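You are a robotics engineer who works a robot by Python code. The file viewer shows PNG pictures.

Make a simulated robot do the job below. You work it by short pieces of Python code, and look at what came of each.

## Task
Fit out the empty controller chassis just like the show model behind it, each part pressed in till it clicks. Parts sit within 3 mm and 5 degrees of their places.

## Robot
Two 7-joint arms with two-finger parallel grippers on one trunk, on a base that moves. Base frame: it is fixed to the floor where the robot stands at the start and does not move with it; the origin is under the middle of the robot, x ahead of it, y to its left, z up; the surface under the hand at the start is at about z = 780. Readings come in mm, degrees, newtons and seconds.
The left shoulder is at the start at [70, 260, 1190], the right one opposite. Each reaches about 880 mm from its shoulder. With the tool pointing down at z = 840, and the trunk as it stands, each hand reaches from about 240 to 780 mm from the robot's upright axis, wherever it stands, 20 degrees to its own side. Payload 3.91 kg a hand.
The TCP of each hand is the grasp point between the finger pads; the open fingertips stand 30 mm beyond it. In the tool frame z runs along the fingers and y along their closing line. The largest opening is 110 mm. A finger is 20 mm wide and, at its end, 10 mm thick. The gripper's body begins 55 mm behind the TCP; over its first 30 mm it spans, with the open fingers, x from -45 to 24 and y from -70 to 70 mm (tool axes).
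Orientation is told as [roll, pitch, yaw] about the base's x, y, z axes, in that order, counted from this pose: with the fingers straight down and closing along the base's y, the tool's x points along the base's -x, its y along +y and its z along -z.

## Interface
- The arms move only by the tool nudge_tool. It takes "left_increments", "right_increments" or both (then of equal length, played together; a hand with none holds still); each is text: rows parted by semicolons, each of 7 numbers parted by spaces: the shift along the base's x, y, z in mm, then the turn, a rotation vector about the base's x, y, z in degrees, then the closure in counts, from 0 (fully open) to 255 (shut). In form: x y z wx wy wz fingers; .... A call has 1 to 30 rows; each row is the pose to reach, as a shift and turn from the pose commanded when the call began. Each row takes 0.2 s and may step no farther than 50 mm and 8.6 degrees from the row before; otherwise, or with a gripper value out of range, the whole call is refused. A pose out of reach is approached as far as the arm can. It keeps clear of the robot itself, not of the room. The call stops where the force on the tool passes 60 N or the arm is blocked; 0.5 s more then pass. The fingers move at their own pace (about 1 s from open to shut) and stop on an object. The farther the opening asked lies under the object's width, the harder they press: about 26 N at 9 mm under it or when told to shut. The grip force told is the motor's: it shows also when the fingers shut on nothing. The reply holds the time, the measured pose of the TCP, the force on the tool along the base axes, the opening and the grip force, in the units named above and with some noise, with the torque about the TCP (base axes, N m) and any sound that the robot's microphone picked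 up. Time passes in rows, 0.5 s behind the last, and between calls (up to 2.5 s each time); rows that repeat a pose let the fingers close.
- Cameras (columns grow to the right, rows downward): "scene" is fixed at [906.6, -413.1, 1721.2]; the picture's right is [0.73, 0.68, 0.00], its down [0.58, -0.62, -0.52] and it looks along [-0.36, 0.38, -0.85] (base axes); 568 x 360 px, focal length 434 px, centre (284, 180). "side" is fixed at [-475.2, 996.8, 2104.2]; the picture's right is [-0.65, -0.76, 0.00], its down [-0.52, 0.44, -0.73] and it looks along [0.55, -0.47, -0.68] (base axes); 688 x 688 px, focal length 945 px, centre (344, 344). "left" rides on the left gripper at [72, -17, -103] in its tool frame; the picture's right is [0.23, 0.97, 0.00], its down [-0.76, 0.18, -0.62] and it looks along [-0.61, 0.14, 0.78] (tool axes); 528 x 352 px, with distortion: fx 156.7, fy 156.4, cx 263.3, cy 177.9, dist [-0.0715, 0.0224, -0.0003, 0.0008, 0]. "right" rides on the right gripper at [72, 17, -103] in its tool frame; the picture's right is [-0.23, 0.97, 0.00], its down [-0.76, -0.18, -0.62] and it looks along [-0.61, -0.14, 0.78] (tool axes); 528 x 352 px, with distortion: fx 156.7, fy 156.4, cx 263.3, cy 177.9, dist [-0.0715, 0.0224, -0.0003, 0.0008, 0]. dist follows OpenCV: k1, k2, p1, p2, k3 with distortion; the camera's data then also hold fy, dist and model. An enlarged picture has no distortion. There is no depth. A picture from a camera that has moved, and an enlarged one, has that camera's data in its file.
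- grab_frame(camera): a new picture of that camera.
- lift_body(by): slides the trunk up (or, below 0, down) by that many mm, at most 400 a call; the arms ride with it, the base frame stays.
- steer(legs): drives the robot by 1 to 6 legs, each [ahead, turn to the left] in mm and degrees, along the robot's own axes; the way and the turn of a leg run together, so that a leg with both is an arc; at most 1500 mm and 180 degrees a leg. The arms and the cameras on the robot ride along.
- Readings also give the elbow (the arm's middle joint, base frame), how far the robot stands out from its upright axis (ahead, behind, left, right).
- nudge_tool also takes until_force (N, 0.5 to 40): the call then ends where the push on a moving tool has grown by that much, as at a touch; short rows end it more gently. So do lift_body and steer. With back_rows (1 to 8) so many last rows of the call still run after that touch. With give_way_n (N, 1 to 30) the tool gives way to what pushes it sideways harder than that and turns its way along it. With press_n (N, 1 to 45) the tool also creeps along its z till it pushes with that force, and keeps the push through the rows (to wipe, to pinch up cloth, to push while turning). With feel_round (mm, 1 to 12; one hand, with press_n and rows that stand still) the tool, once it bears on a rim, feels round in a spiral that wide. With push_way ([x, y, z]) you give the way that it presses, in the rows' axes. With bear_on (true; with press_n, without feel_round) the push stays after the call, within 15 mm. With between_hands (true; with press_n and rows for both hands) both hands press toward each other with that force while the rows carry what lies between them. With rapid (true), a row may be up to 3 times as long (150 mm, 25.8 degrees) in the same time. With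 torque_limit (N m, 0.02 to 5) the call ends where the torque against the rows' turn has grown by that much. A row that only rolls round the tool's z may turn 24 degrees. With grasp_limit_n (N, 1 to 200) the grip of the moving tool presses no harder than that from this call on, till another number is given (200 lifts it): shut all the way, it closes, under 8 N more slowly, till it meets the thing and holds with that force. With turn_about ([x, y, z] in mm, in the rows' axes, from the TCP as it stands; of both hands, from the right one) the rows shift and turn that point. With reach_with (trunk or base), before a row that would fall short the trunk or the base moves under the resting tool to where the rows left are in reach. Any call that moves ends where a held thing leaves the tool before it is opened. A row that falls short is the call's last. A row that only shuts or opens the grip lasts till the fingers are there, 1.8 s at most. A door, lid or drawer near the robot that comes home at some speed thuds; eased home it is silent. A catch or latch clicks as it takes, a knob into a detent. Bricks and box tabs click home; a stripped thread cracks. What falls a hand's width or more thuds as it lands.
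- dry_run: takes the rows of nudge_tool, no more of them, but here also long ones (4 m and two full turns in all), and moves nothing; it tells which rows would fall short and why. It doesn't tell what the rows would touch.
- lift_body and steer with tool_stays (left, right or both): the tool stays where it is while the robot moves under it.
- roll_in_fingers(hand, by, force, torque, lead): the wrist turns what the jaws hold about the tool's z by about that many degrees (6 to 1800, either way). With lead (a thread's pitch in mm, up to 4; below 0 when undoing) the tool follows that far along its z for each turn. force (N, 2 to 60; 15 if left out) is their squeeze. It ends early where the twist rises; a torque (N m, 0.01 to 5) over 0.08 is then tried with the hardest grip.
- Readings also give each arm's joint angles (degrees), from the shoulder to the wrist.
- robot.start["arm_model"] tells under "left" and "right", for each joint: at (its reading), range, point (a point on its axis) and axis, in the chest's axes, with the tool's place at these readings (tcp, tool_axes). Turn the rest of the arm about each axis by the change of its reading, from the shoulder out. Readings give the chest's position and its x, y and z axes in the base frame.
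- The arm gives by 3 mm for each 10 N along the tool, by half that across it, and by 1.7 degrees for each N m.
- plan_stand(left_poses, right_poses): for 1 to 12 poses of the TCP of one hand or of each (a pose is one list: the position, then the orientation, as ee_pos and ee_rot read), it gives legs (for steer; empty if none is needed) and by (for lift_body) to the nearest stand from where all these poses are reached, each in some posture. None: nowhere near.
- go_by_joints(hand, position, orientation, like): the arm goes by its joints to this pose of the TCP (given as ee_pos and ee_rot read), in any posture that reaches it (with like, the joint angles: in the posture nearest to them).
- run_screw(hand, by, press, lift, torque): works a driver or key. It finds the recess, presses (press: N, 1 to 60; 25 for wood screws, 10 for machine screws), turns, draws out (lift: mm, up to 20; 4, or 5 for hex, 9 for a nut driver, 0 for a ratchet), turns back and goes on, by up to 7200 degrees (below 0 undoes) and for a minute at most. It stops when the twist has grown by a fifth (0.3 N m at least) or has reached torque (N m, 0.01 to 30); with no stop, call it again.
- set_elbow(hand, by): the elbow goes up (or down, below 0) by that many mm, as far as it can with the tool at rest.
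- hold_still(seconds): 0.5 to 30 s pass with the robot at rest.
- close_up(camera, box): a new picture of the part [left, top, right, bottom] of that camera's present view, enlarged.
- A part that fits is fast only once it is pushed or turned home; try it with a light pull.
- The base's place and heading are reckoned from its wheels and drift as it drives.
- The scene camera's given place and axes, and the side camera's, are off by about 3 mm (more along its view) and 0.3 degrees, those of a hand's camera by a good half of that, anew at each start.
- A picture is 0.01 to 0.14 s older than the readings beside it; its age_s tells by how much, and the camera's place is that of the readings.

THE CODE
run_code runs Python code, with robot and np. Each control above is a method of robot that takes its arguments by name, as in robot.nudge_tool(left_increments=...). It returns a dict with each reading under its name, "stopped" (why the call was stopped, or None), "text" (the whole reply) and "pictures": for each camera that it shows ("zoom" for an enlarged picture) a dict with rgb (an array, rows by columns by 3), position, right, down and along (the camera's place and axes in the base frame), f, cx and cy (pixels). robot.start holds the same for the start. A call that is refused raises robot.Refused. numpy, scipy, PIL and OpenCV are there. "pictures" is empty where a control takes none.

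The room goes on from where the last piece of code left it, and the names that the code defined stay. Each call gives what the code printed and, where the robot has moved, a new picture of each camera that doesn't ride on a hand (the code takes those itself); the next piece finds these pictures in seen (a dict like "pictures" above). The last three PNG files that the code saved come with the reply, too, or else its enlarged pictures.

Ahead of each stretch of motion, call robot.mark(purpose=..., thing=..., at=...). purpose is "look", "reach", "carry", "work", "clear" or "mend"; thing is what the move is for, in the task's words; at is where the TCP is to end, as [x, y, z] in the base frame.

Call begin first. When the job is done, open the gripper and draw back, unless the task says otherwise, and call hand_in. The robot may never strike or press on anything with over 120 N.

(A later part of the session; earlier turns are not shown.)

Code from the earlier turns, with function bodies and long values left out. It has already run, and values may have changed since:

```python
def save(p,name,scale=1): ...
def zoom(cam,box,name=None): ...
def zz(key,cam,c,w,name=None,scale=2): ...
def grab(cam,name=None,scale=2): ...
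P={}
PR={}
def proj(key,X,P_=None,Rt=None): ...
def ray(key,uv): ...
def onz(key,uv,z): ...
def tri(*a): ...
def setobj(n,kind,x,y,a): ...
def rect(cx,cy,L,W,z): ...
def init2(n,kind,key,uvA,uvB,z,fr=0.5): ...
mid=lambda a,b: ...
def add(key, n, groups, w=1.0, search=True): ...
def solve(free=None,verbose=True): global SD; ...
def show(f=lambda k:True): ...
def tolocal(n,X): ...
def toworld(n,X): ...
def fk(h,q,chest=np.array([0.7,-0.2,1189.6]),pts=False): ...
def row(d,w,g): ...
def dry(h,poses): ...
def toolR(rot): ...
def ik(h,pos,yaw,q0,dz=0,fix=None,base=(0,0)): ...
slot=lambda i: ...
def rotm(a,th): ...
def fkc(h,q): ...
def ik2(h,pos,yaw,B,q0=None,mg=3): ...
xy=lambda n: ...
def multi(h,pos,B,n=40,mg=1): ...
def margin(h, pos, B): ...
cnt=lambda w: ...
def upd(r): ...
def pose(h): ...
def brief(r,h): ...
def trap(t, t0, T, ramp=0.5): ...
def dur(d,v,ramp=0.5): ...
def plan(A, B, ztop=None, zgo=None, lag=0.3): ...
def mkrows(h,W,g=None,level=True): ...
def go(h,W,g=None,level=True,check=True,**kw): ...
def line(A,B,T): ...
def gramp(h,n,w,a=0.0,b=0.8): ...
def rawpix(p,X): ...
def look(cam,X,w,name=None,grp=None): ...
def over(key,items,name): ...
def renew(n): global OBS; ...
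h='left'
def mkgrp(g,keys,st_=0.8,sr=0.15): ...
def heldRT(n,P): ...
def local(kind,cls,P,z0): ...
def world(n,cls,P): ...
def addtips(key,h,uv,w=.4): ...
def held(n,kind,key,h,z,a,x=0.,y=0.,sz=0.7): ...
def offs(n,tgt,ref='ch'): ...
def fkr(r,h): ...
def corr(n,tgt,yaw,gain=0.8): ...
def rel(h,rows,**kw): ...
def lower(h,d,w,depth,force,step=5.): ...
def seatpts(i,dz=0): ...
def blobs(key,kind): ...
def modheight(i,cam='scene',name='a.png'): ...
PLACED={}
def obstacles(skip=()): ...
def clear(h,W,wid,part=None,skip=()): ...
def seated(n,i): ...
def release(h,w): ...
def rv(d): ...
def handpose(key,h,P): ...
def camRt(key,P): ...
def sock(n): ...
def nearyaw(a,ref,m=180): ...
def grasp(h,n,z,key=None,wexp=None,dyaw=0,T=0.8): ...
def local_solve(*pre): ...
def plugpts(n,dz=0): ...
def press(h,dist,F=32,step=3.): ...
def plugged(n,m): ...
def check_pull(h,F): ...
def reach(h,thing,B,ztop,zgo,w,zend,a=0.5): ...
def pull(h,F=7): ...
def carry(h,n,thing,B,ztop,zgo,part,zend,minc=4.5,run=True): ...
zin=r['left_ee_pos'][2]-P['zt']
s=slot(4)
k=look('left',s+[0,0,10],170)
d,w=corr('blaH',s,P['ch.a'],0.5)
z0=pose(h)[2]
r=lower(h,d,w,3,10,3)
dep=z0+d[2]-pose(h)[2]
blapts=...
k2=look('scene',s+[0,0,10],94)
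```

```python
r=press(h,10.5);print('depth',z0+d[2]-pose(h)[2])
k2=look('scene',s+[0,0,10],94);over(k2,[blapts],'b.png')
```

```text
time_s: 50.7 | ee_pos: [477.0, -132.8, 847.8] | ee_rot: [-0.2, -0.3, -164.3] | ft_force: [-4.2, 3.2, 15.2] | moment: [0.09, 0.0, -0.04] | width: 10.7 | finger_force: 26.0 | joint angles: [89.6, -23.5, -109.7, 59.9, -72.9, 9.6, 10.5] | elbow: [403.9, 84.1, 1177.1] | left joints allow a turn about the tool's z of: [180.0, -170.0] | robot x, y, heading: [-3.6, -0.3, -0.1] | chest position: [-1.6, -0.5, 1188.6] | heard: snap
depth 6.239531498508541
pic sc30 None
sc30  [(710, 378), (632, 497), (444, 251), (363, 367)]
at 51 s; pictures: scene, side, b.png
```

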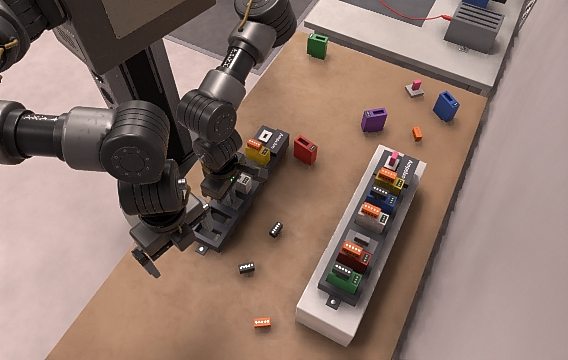

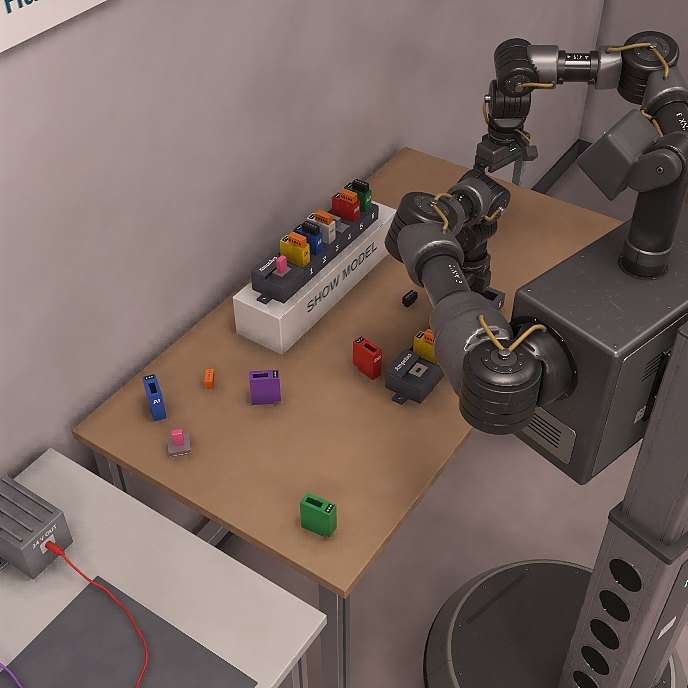

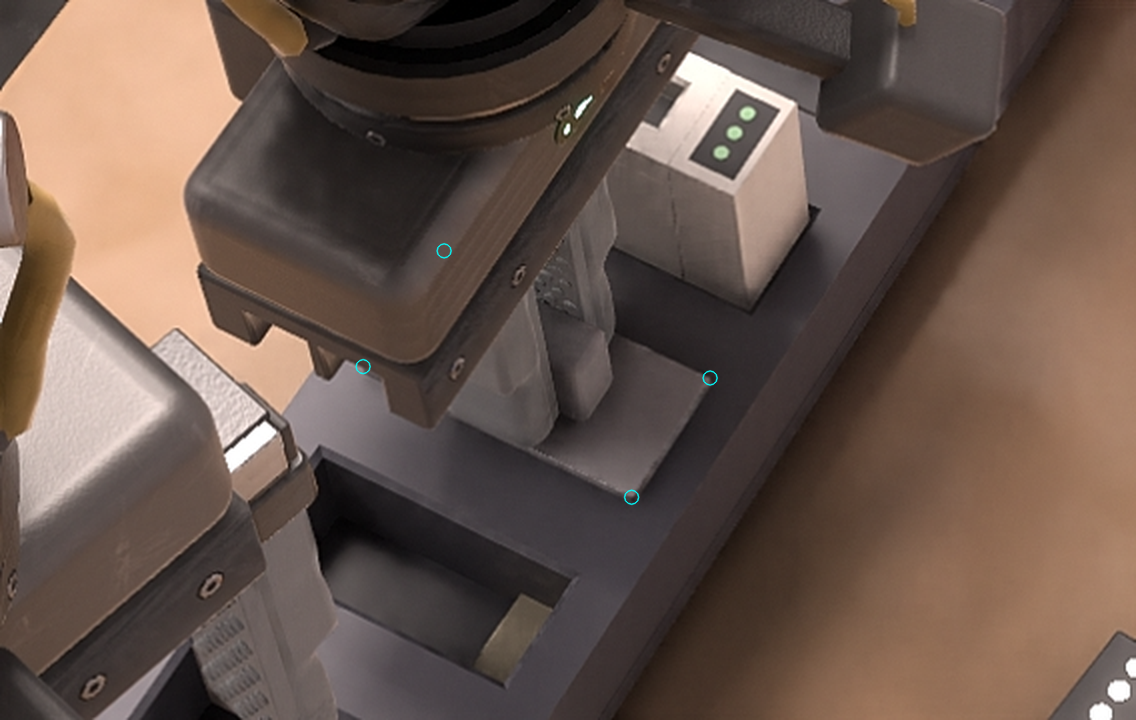

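```python
check_pull(h,5)
renew('bla');setobj('bla','blank',*slot(4)[:2],P['ch.a']);P['bla.z']=P['chz']-7;PLACED['bla']=4
robot.mark(purpose='clear',thing='blank cover',at=[*slot(4)[:2],915])
release(h,22)
r=reach(h,'pink stick',(*xy('don'),866,P['don.a']-180),920,888,27,830)
k=look('left',(*xy('don'),805),120);over(k,[('don','top'),('don','hold')],'a.png')
k2=look('scene',slot(4),94);over(k2,[blapts],'b.png')
```

```text
time_s: 51.6 | ee_pos: [477.5, -132.6, 849.5] | ee_rot: [-0.3, -0.3, -164.3] | ft_force: [-0.5, 0.7, 0.3] | moment: [0.04, 0.03, -0.06] | width: 10.7 | finger_force: 25.9 | joint angles: [90.1, -23.6, -111.0, 60.4, -71.8, 10.5, 11.3] | elbow: [404.3, 81.7, 1182.5] | left joints allow a turn about the tool's z of: [180.0, -170.0] | robot x, y, heading: [-3.6, -0.3, -0.1] | chest position: [0.9, 1.0, 1194.1] | heard: pop
rose by 1.7000000000000455
Traceback (most recent call last):
  File "code47", line 2, in <module>
    check_pull(h,5)
    ~~~~~~~~~~^^^^^
  File "code39", line 6, in check_pull
    assert r[h+'_ft_force'][2]<-1.5 and pose(h)[2]-z<1.6 and 'heard' not in r
           ^^^^^^^^^^^^^^^^^^^^^^^^^^^^^^^^^^^^^^^^^^^^^^^^^^^^^^^^^^^^^^^^^^
AssertionError
at 52 s; pictures: scene, side
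```

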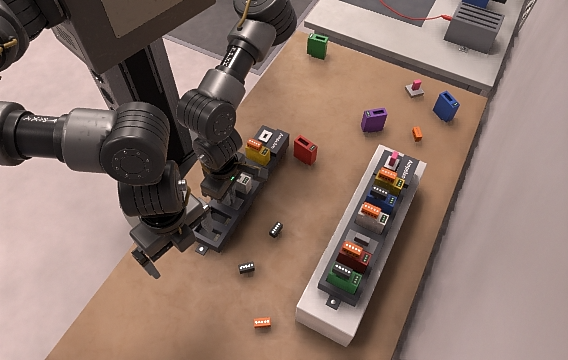

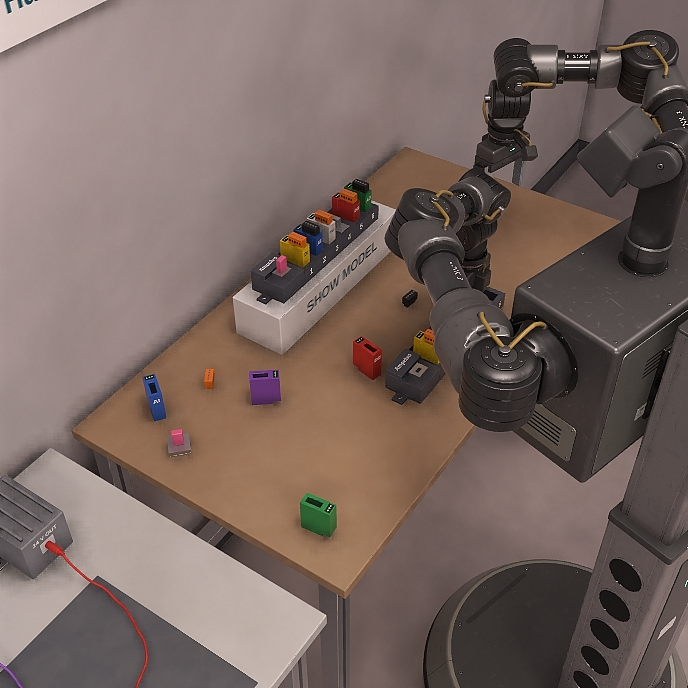

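```python
robot.mark(purpose='mend',thing='blank cover',at=[*s[:2],847.8])
r=rel(h,[[0,0,3.5,0,0,0,255],[0,0,7,0,0,0,255]])
r=rel(h,[[0,0,-3,0,0,0,255],[0,0,-6,0,0,0,255]],until_force=10)
assert r['left_ft_force'][2]<4
r=press(h,9.5);print('depth',z0+d[2]-pose(h)[2])
k2=look('scene',s+[0,0,10],94);over(k2,[blapts],'b.png')
```

```text
time_s: 52.4 | ee_pos: [477.9, -132.9, 855.1] | ee_rot: [-0.1, -0.3, -164.3] | ft_force: [-0.1, 0.2, -0.5] | moment: [0.03, -0.04, 0.02] | width: 10.7 | finger_force: 25.7 | joint angles: [90.7, -23.3, -110.3, 61.1, -72.2, 10.6, 11.7] | elbow: [406.3, 86.2, 1188.9] | left joints allow a turn about the tool's z of: [180.0, -160.0] | robot x, y, heading: [-3.6, -0.3, -0.1] | chest position: [1.3, 0.8, 1194.1]
time_s: 53.3 | ee_pos: [478.0, -131.2, 849.7] | ee_rot: [-0.3, -0.5, -164.4] | ft_force: [-0.9, 1.6, 0.7] | moment: [0.04, 0.07, -0.04] | width: 10.7 | finger_force: 25.7 | joint angles: [90.1, -23.6, -110.8, 60.4, -71.9, 10.6, 11.3] | elbow: [402.8, 83.6, 1180.0] | left joints allow a turn about the tool's z of: [180.0, -170.0] | robot x, y, heading: [-3.6, -0.3, -0.1] | chest position: [1.4, 0.8, 1194.1]
time_s: 54.4 | ee_pos: [476.8, -132.1, 847.4] | ee_rot: [-0.2, -0.1, -164.1] | ft_force: [-2.0, 4.5, 13.8] | moment: [0.04, 0.02, -0.02] | width: 10.7 | finger_force: 26.0 | joint angles: [88.7, -23.4, -108.6, 59.2, -73.9, 8.4, 9.7] | elbow: [405.0, 85.6, 1173.1] | left joints allow a turn about the tool's z of: [180.0, -170.0] | robot x, y, heading: [-3.6, -0.3, -0.1] | chest position: [-2.3, -0.0, 1190.5] | heard: snap
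depth 6.639531498508518
pic sc31 None
sc31  [(710, 378), (632, 497), (444, 251), (363, 367)]
at 54 s; pictures: scene, side, b.png
```

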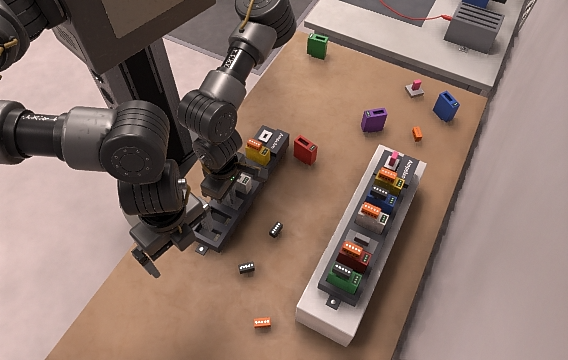

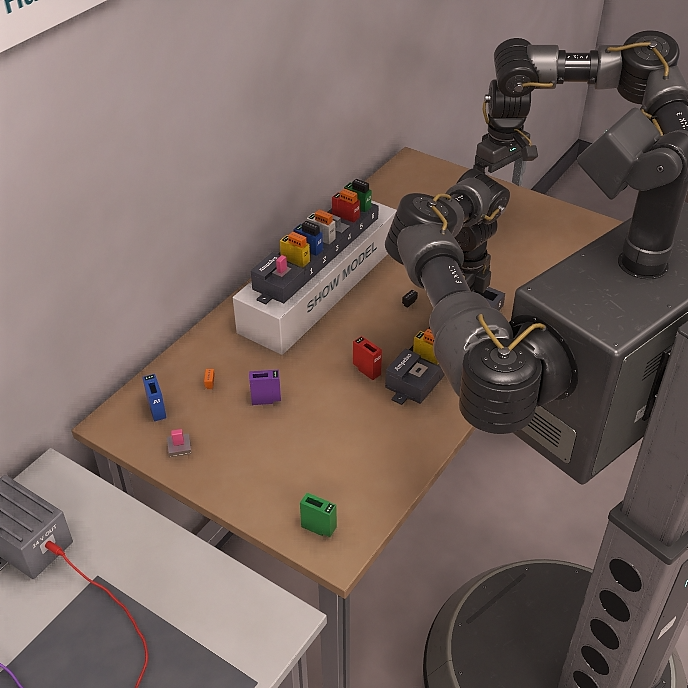

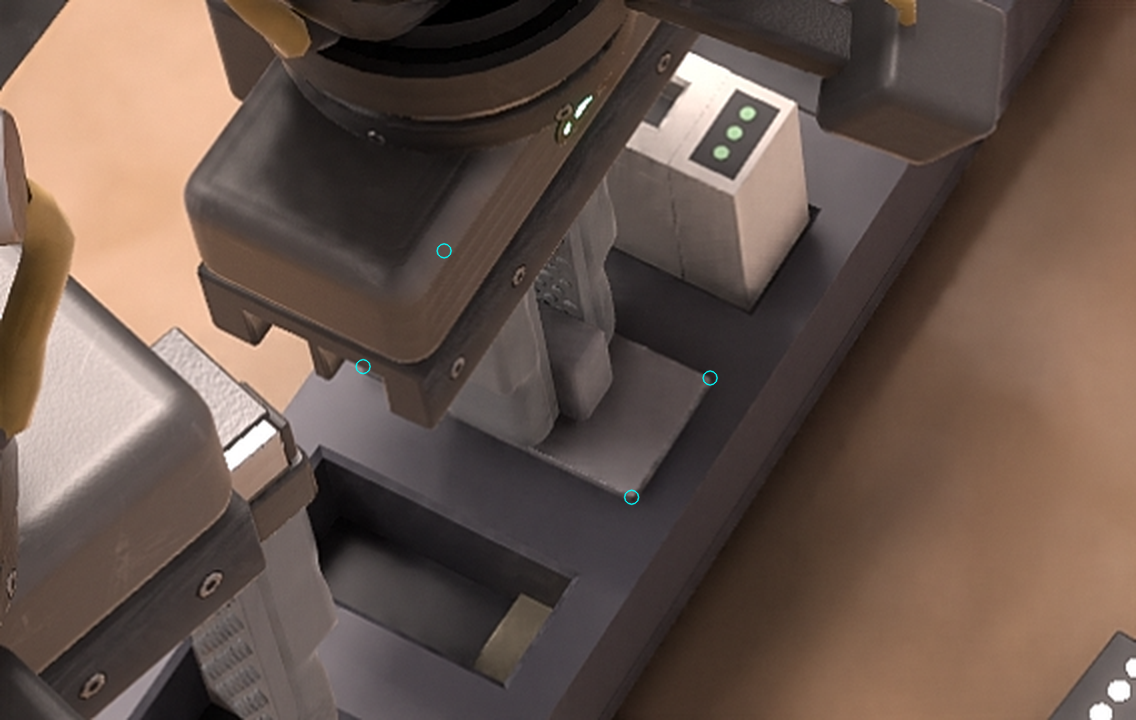

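```python
robot.mark(purpose='work',thing='blank cover',at=[*s[:2],847.8])
r=rel(h,[[-0.3*z/7,0.4*z/7,z,0,0,0,255] for z in (2,4,5.4,6.3,7.0)],until_force=18)
k2=look('scene',s+[0,0,10],94);over(k2,[blapts],'b.png')
```

```text
time_s: 55.5 | ee_pos: [476.8, -132.0, 847.4] | ee_rot: [-0.1, -0.2, -164.1] | ft_force: [-0.2, 0.5, 0.1] | moment: [0.02, -0.01, -0.02] | width: 10.7 | finger_force: 26.0 | joint angles: [90.0, -23.3, -110.3, 60.8, -72.2, 9.9, 11.5] | elbow: [406.0, 84.9, 1177.9] | left joints allow a turn about the tool's z of: [180.0, -170.0] | robot x, y, heading: [-3.6, -0.3, -0.1] | chest position: [0.1, -0.6, 1190.0]
pic sc32 None
sc32  [(710, 378), (632, 497), (444, 251), (363, 367)]
at 56 s; pictures: scene, side, b.png
```

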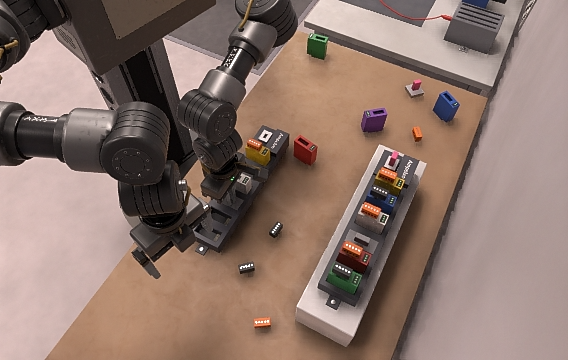

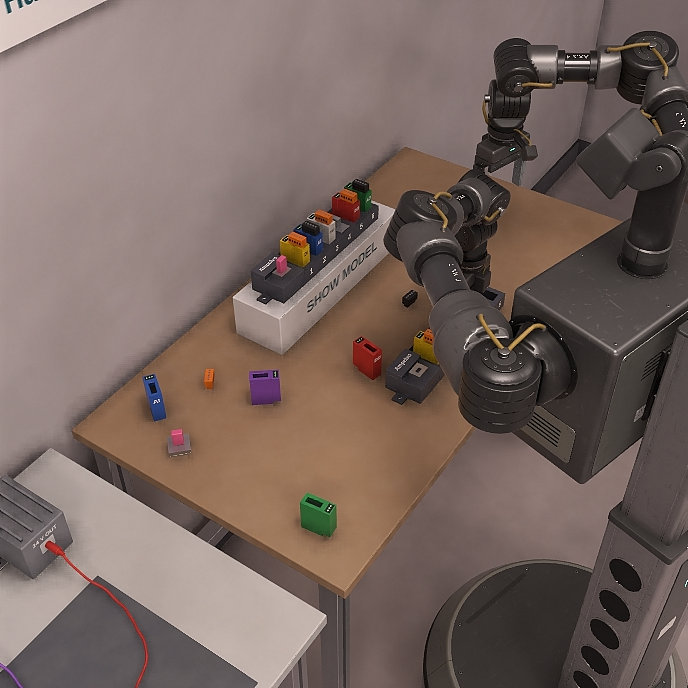

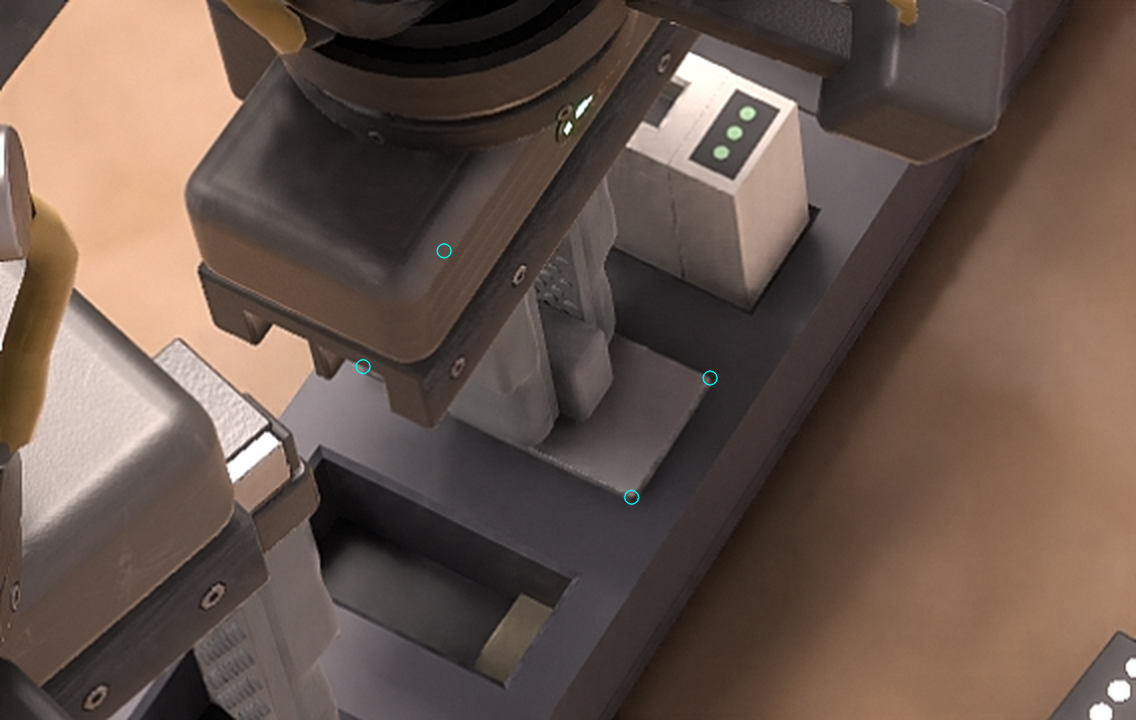

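```python
r=rel(h,[[0,0,z,0,0,0,255] for z in (0.7,1.3)],until_force=5)
```

```text
time_s: 56.1 | ee_pos: [476.8, -132.0, 847.4] | ee_rot: [-0.2, -0.2, -164.3] | ft_force: [-1.5, 0.5, -2.8] | moment: [0.03, -0.06, 0.0] | width: 10.7 | finger_force: 26.4 | joint angles: [90.0, -23.3, -110.2, 61.0, -72.2, 9.8, 11.5] | elbow: [404.4, 85.8, 1176.4] | left joints allow a turn about the tool's z of: [180.0, -170.0] | robot x, y, heading: [-3.6, -0.3, -0.1] | chest position: [0.5, -0.8, 1190.0]
at 56 s; pictures: scene, side
```

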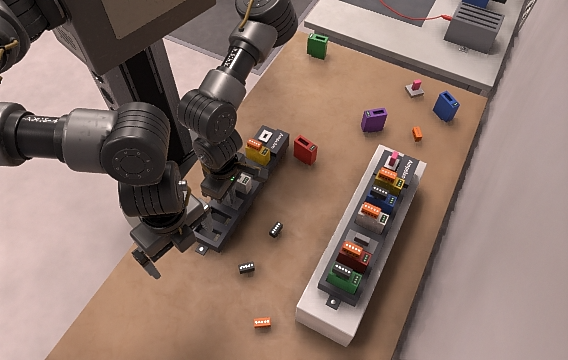

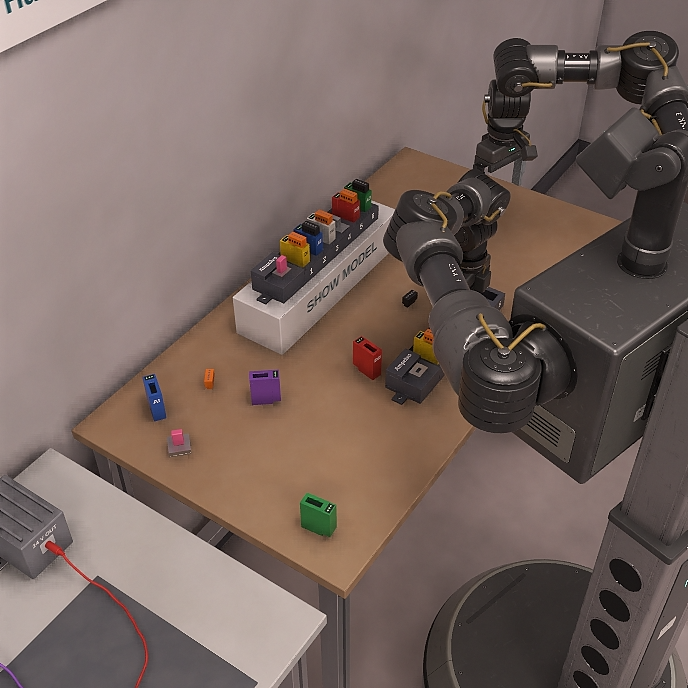

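```python
renew('bla');setobj('bla','blank',*slot(4)[:2],P['ch.a']);P['bla.z']=P['chz']-7;PLACED['bla']=4
robot.mark(purpose='clear',thing='blank cover',at=[*slot(4)[:2],915])
r=release(h,22);assert 'heard' not in r
r=reach(h,'pink stick',(*xy('don'),866,P['don.a']-180),920,888,27,830)
k=look('left',(*xy('don'),805),120);over(k,[('don','top'),('don','hold')],'a.png')
k2=look('scene',slot(4),94);over(k2,[blapts],'b.png')
```

```text
time_s: 56.9 | ee_pos: [477.3, -132.9, 848.1] | ee_rot: [-0.1, -0.2, -164.2] | ft_force: [0.6, 0.3, -0.8] | mean force: [-0.23, 0.4, -1.01] | moment: [0.02, 0.01, 0.01] | width: 22.0 | finger_force: 0.0 | joint angles: [90.1, -23.3, -110.2, 60.9, -72.3, 9.9, 11.5] | elbow: [403.5, 86.5, 1179.7] | left joints allow a turn about the tool's z of: [180.0, -170.0] | robot x, y, heading: [-3.6, -0.3, -0.1] | chest position: [0.4, -0.8, 1190.1]
rows 23 clearances {'chassis': (5.3, 0.0), 'whi': (8.0, 0.0), 'bla': (2.3, 0.0), 'don': (15.8, 23.0)}
time_s: 61.9 | ee_pos: [587.3, 491.5, 866.3] | ee_rot: [-0.1, 0.1, -119.0] | ft_force: [0.2, 0.4, -0.9] | moment: [0.03, 0.01, -0.01] | width: 28.0 | finger_force: 0.1 | joint angles: [98.3, 43.3, -125.5, 65.2, -65.0, 17.5, -5.1] | elbow: [363.2, 500.0, 1214.0] | left joints allow a turn about the tool's z of: [170.0, -190.0] | robot x, y, heading: [-3.6, -0.3, -0.1] | chest position: [0.8, -0.5, 1190.0]
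pic le33 None
le33 ('don', 'top') [(505, 345), (592, 364), (472, 488), (554, 504)]
le33 ('don', 'hold') [(412, 141), (715, 213), (364, 422), (632, 478)]
pic sc34 None
sc34  [(705, 353), (627, 473), (439, 226), (358, 342)]
at 62 s; pictures: scene, side, a.png, b.png
```

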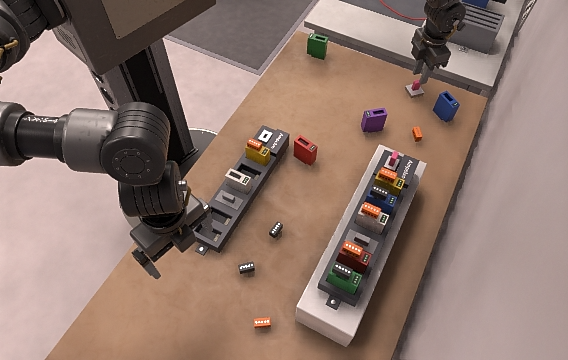

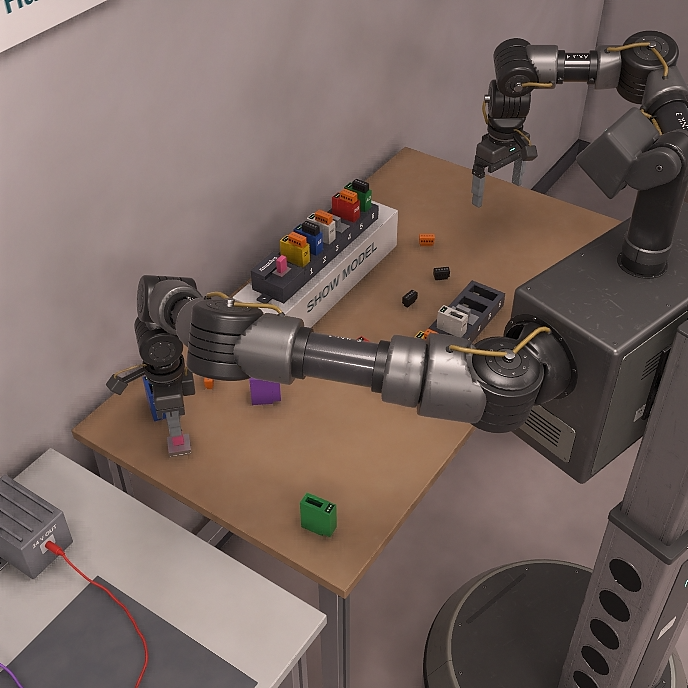

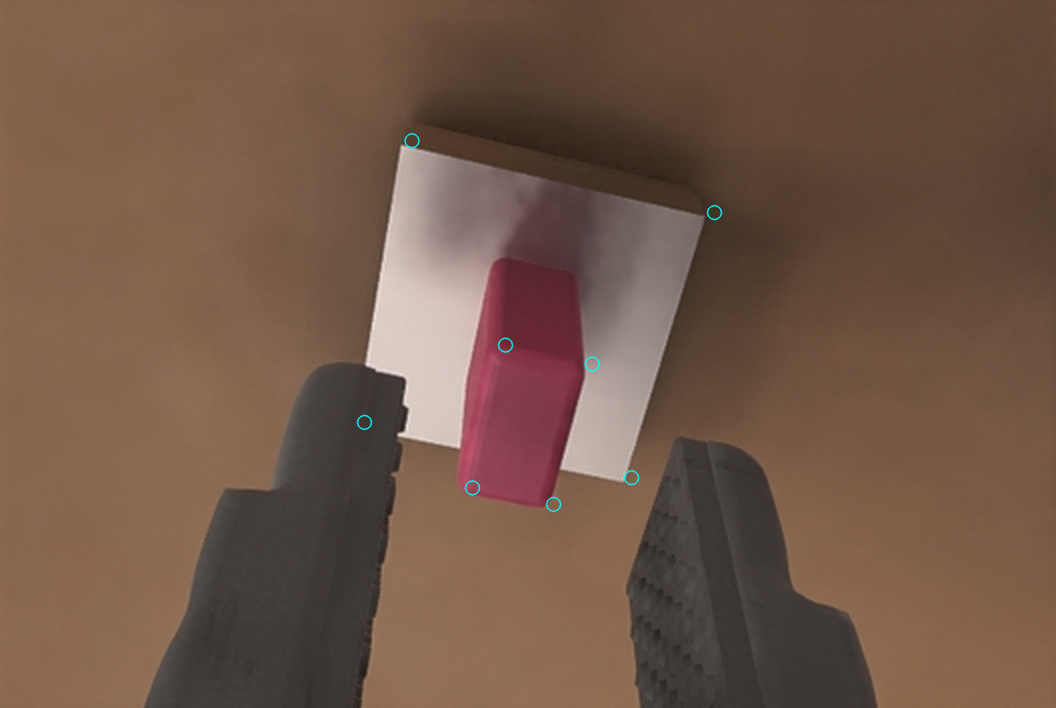

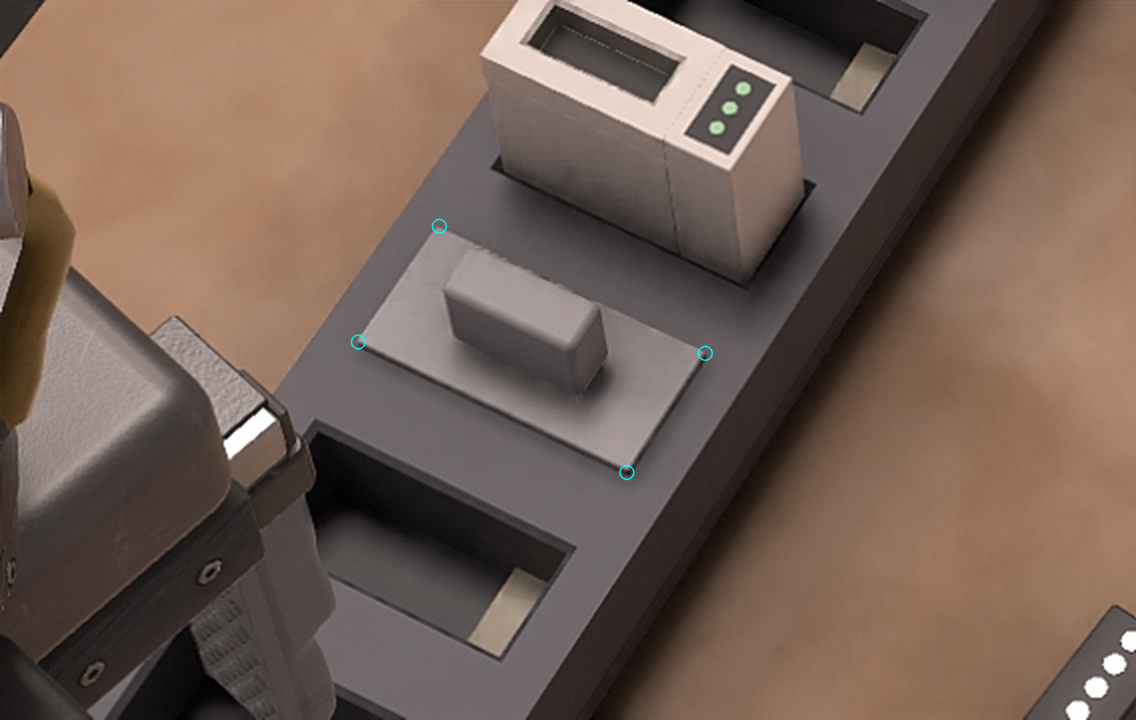

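```python
mkgrp('g9',[k],1.0)
add(k,'don',dict(hold=[(401,145),(705,216),(623,482)]),1,False)
local_solve('g9_','don.')
r=grasp(h,'don',829,k,10.5);zin=r['left_ee_pos'][2]-P['zt']
kg=look('left',(*xy('don'),805),120);over(kg,[('don','hold')],'a.png')
usb=toworld('ch',(P['ux'],P['uy'],P['uz']))
robot.mark(purpose='carry',thing='pink stick',at=[*usb[:2],usb[2]+zin-11.5])
r=rel(h,[[0,0,z,0,0,0,255] for z in (3,8,13,18)],until_force=12)
k2=look('side',(*xy('don'),805),115,'b.png')
k3=look('scene',(*xy('don'),805),94,'c.png')
```

```text
rms 0.5503235212196506 [(('le6', 'ch', 'slot'), np.float64(3.4))]
don.x=588.07±0.09; don.y=491.58±0.09; don.a=61.25±0.15; g9_0=1.27±0.23; g9_1=-0.07±0.27; g9_2=-0.65±0.55; g9_3=0.00±0.15; g9_4=-0.04±0.15; g9_5=-0.02±0.13
time_s: 63.8 | ee_pos: [588.4, 493.8, 830.1] | ee_rot: [-0.2, 0.0, -118.5] | ft_force: [0.1, -0.1, 1.7] | moment: [0.0, -0.01, 0.02] | width: 10.9 | finger_force: 26.4 | joint angles: [93.5, 42.1, -125.1, 61.8, -61.8, 17.1, -5.3] | elbow: [367.7, 495.6, 1190.0] | left joints allow a turn about the tool's z of: [170.0, -190.0] | robot x, y, heading: [-3.6, -0.3, -0.1] | chest position: [0.8, -0.5, 1190.0]
pic le35 None
le35 ('don', 'hold') [(388, 108), (747, 192), (333, 418), (644, 480)]
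time_s: 65.1 | ee_pos: [588.5, 493.1, 846.9] | ee_rot: [-0.1, 0.0, -118.5] | ft_force: [0.4, 0.8, 0.0] | moment: [0.0, -0.02, -0.01] | width: 10.8 | finger_force: 25.8 | joint angles: [95.6, 42.7, -124.8, 63.2, -63.7, 17.2, -5.4] | elbow: [366.1, 496.3, 1202.4] | left joints allow a turn about the tool's z of: [170.0, -190.0] | robot x, y, heading: [-3.6, -0.3, -0.1] | chest position: [0.7, -0.5, 1189.9]
pic si36 b.png
pic sc37 c.png
at 65 s; pictures: scene, side, a.png, b.png, c.png
```

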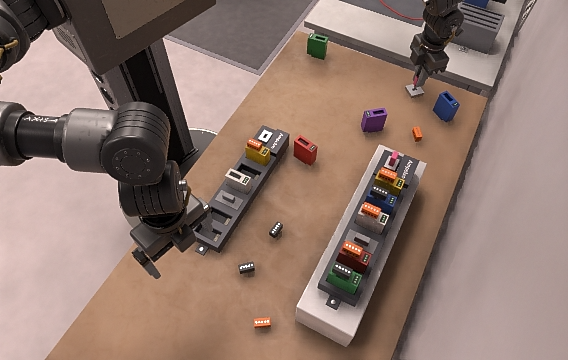

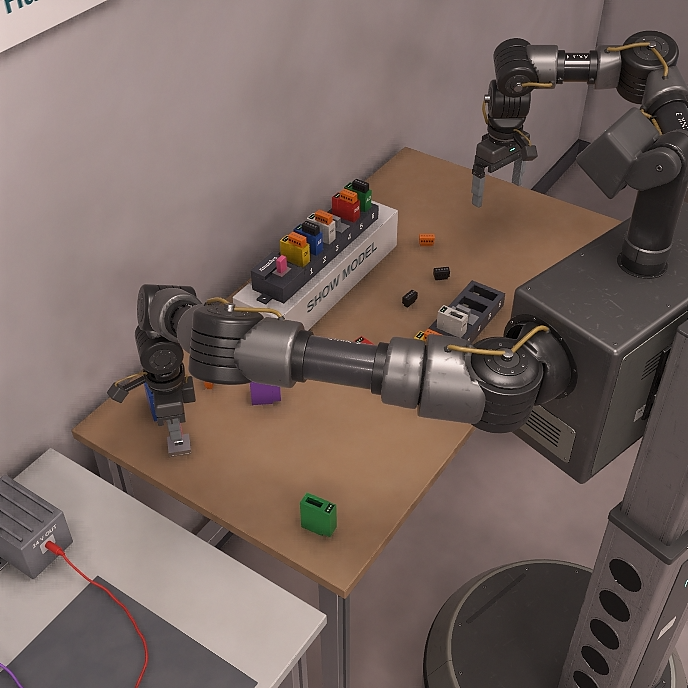

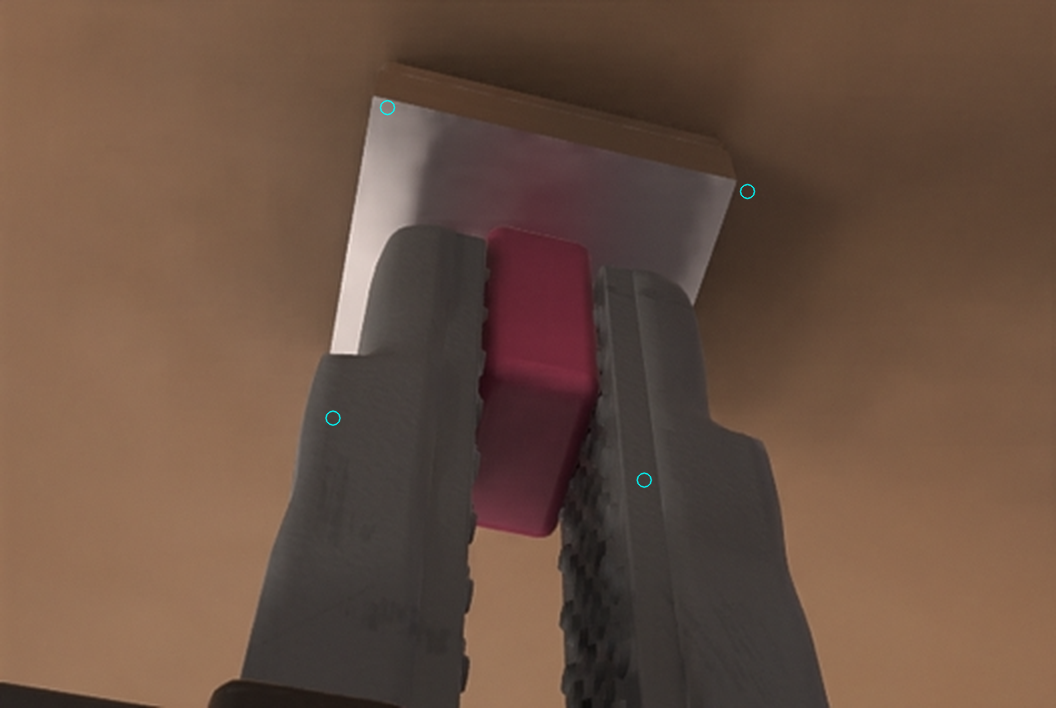

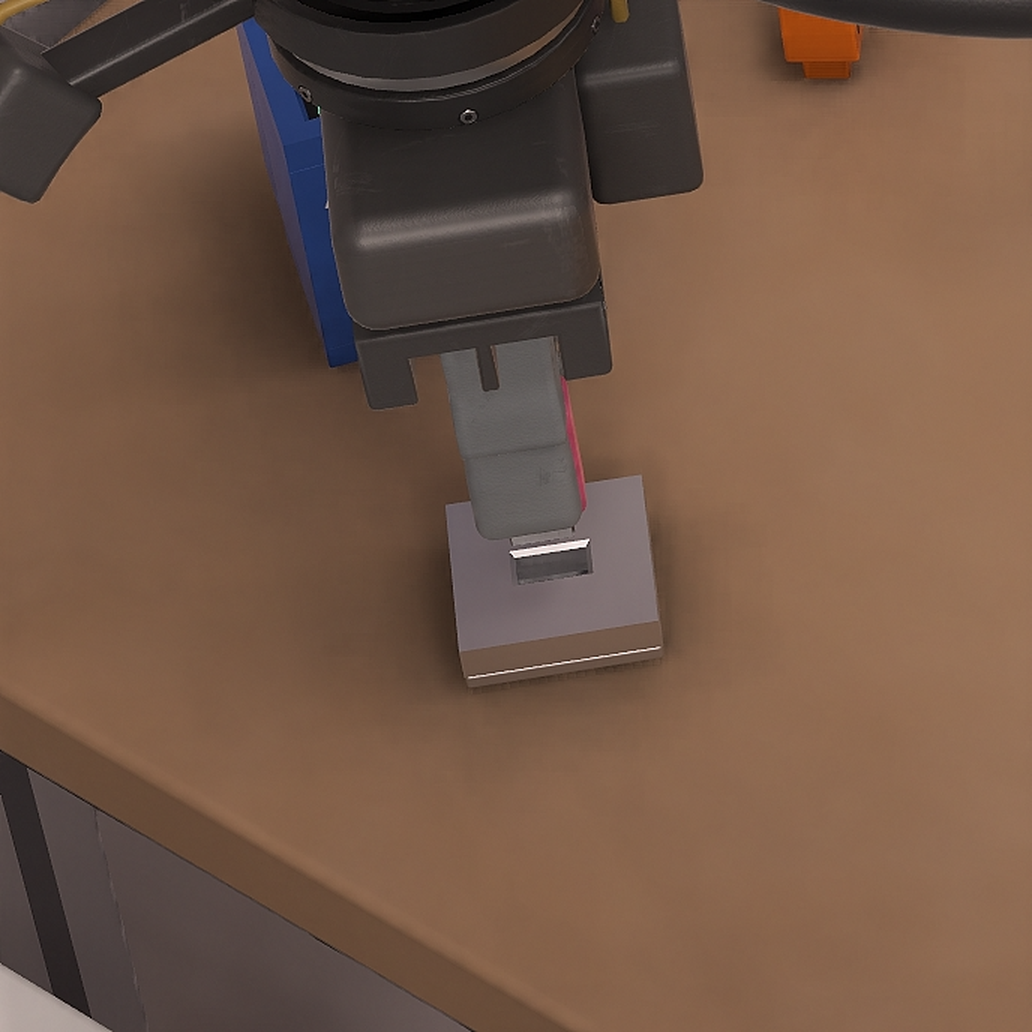

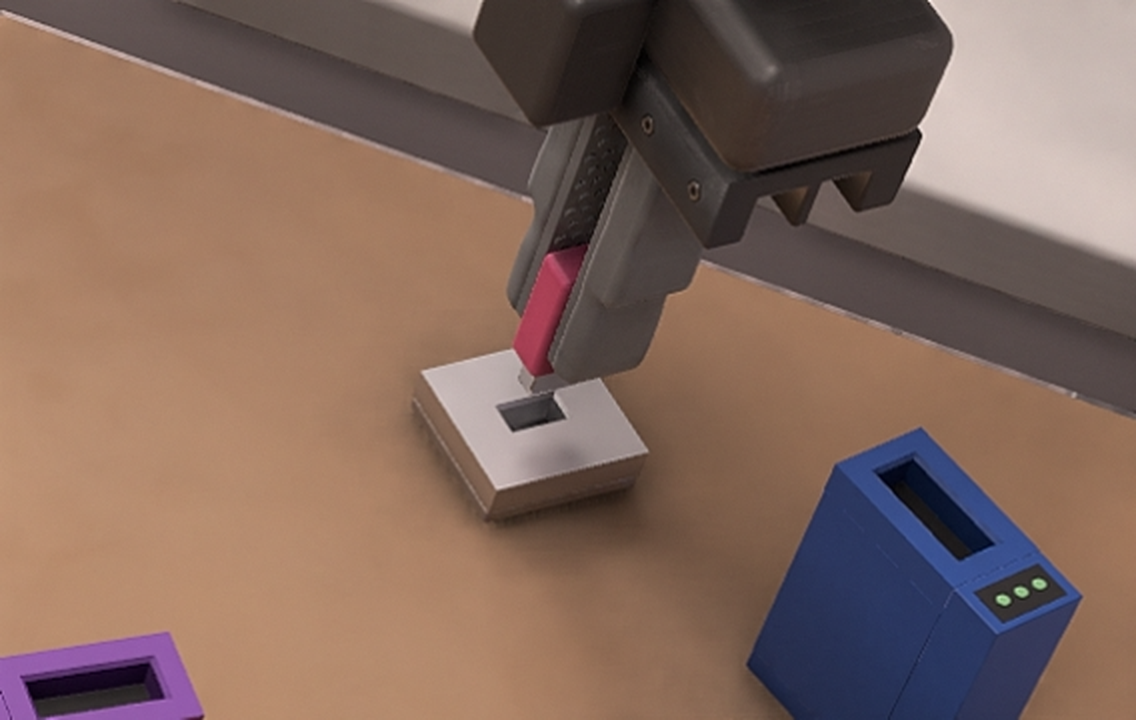

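```python
held('donG','dong',kg,'left',zin,180)
add(kg,'donG',dict(hold=[(373,96),(736,180)]),1,False)
local_solve('donG.')
yw=P['ch.a']-90
off=toolR([0,0,yw])@np.array([P['donG.x'],P['donG.y'],0])
r=carry(h,'don','pink stick',(*(usb-off)[:2],usb[2]+zin-2+6,yw),862+zin,None,(19,11,zin-2),usb[2]+zin-11.5)
k=look('left',usb+[0,0,5],120);over(k,[('ch','boss'),('ch','usb')],'a.png')
k2=look('scene',usb+[0,0,10],94);over(k2,[('ch','usb')],'b.png')
k3=look('side',usb+[0,0,10],115);over(k3,[('ch','usb')],'c.png')
```

```text
rms 0.5493202610782131 [(('le6', 'ch', 'slot'), np.float64(3.4))]
donG.x=-1.13±0.23; donG.y=-0.71±0.17; donG.z=50.49±0.48; donG.a=179.87±0.28; donG.rx=-0.05±0.39; donG.ry=-0.03±0.49
lag 0.3 rows 16 clearances {'chassis': (21.1, 16.0), 'head': (4.6, 16.0), 'holder': (7.3, 0.0)}

time_s: 68.7 | ee_pos: [411.8, 56.1, 884.5] | ee_rot: [-0.4, -0.1, -75.0] | ft_force: [0.5, 1.0, -0.2] | moment: [0.03, -0.02, -0.01] | width: 10.8 | finger_force: 25.9 | joint angles: [98.1, 6.6, -109.9, 114.6, -69.3, -0.2, 121.5] | elbow: [448.6, 275.5, 1230.6] | left joints allow a turn about the tool's z of: [300.0, -50.0] | robot x, y, heading: [-3.6, -0.3, -0.1] | chest position: [0.8, -0.6, 1189.8]
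pic le38 None
le38 ('ch', 'boss') [(662, 252), (594, 478), (466, 207), (418, 443)]
le38 ('ch', 'usb') [(581, 303), (551, 411), (516, 289), (490, 398)]
pic sc39 None
sc39 ('ch', 'usb') [(578, 365), (543, 416), (544, 351), (509, 401)]
pic si40 None
si40 ('ch', 'usb') [(503, 555), (540, 513), (536, 570), (573, 528)]
at 69 s; pictures: scene, side, a.png, b.png, c.png
```

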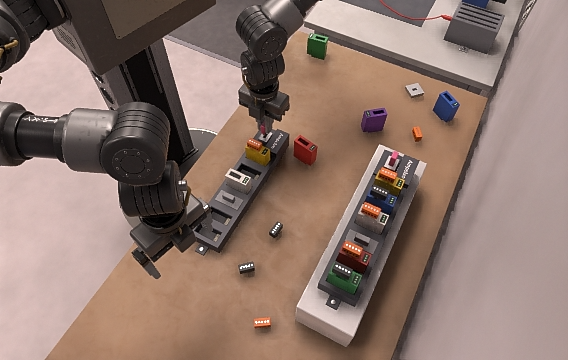

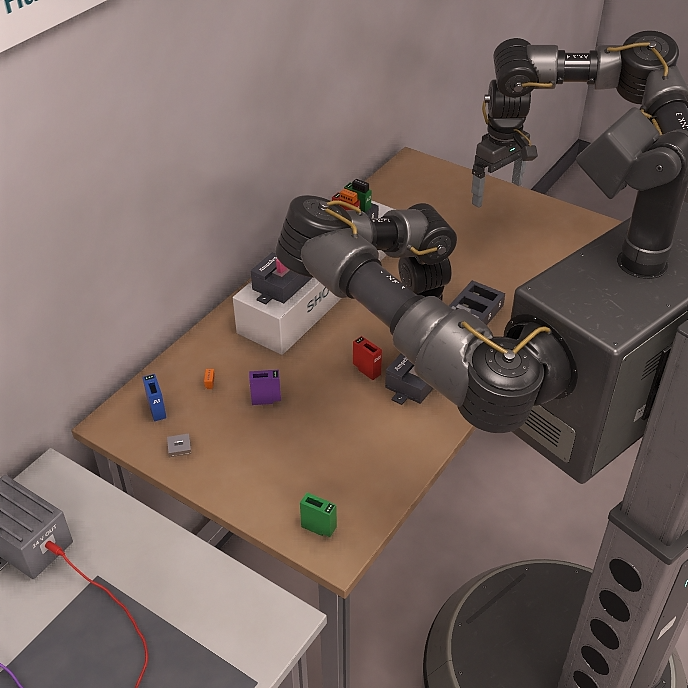

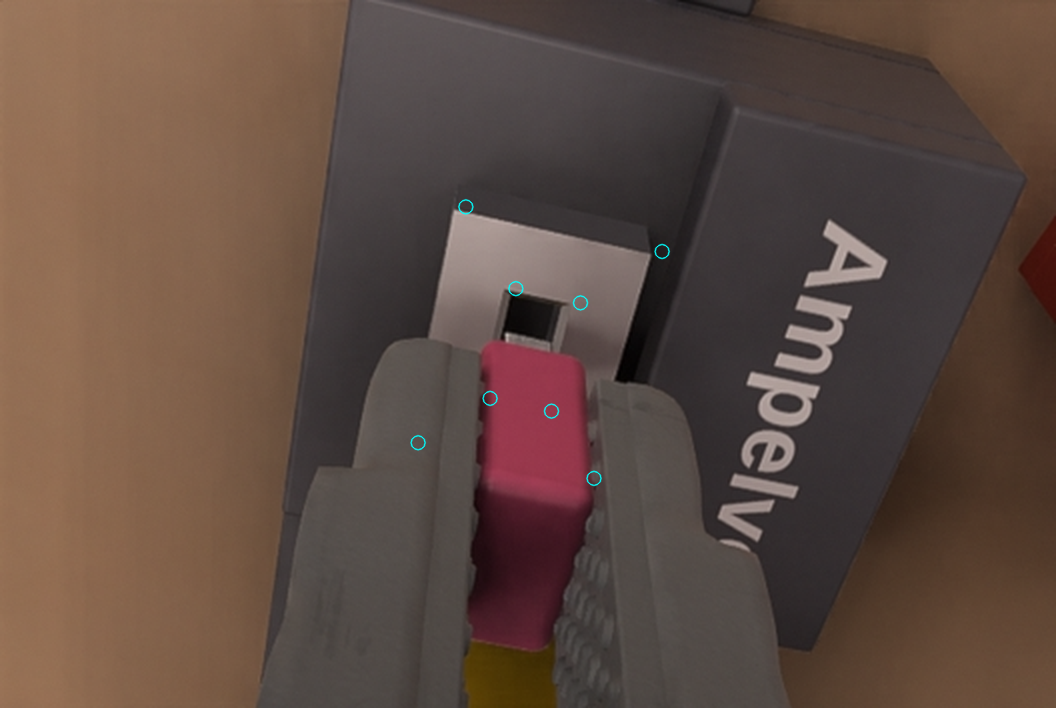

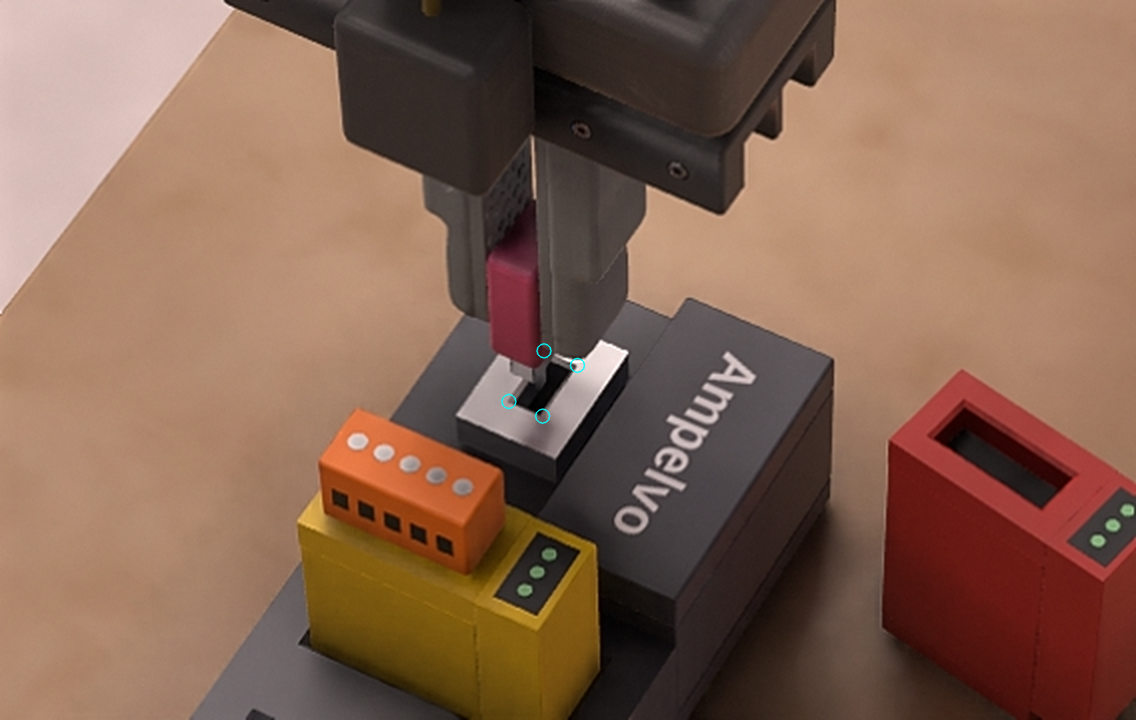

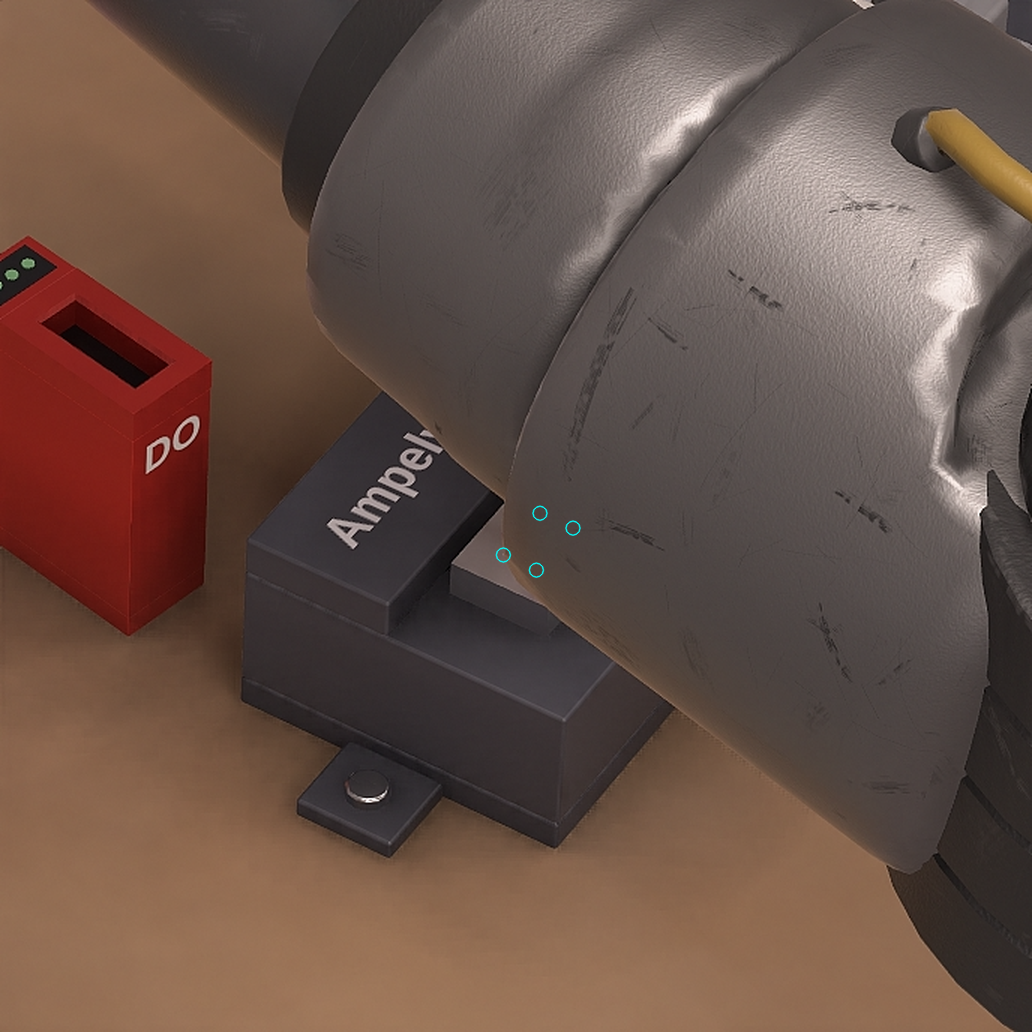

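```python
_local1=local
def local(kind,cls,P,z0):
    if kind=='dong' and cls=='tng': return rect(0,0,P['tgL'],P['tgW'],z0)
    return _local1(kind,cls,P,z0)
P['tgL']=12.5;P['tgW']=5;PR['tgL']=(12.5,0.5)
mkgrp('g10',[k],1.0)
add(k,'ch',dict(boss=[(454,210),(650,255)],usb=[(503,289),(569,304)]),1,False)
held('donH','dong',k,'left',P['donG.z']-2,180,P['donG.x'],0,1.0);PR['donH.x']=(P['donG.x'],0.5);PR['donH.y']=(0,0.4)
add(k,'donH',dict(tng=[(504,332),(551,342)]),.8,False)
add(k2,'donH',dict(tng=[(511,373),(532,383)]),.8,False)
local_solve('g10_','donH.','tg')
offs('donH',usb);d,w=corr('donH',usb,P['ch.a']+90,0.5)
```

```text
rms 0.5508000466273253 [(('le6', 'ch', 'slot'), np.float64(3.4))]
tgL=12.83±0.41; tgW=5.61±0.23; g10_0=1.08±0.19; g10_1=0.93±0.25; g10_2=0.12±0.56; g10_3=0.01±0.15; g10_4=-0.03±0.15; g10_5=-0.00±0.14; donH.x=-1.67±0.26; donH.y=-0.22±0.13; donH.z=47.99±0.61; donH.a=179.62±0.65; donH.rx=-0.00±0.40; donH.ry=-0.00±0.50
bottom [412.82  55.2  836.64] euler [  0.36   0.1  104.61] ref yaw 15.32 need shift [ 0.86  0.36 -8.75]
corr [ 0.73  0.28 -8.75] [ 0.09 -0.16  0.71]
at 69 s; pictures: none, as the robot has not moved
```

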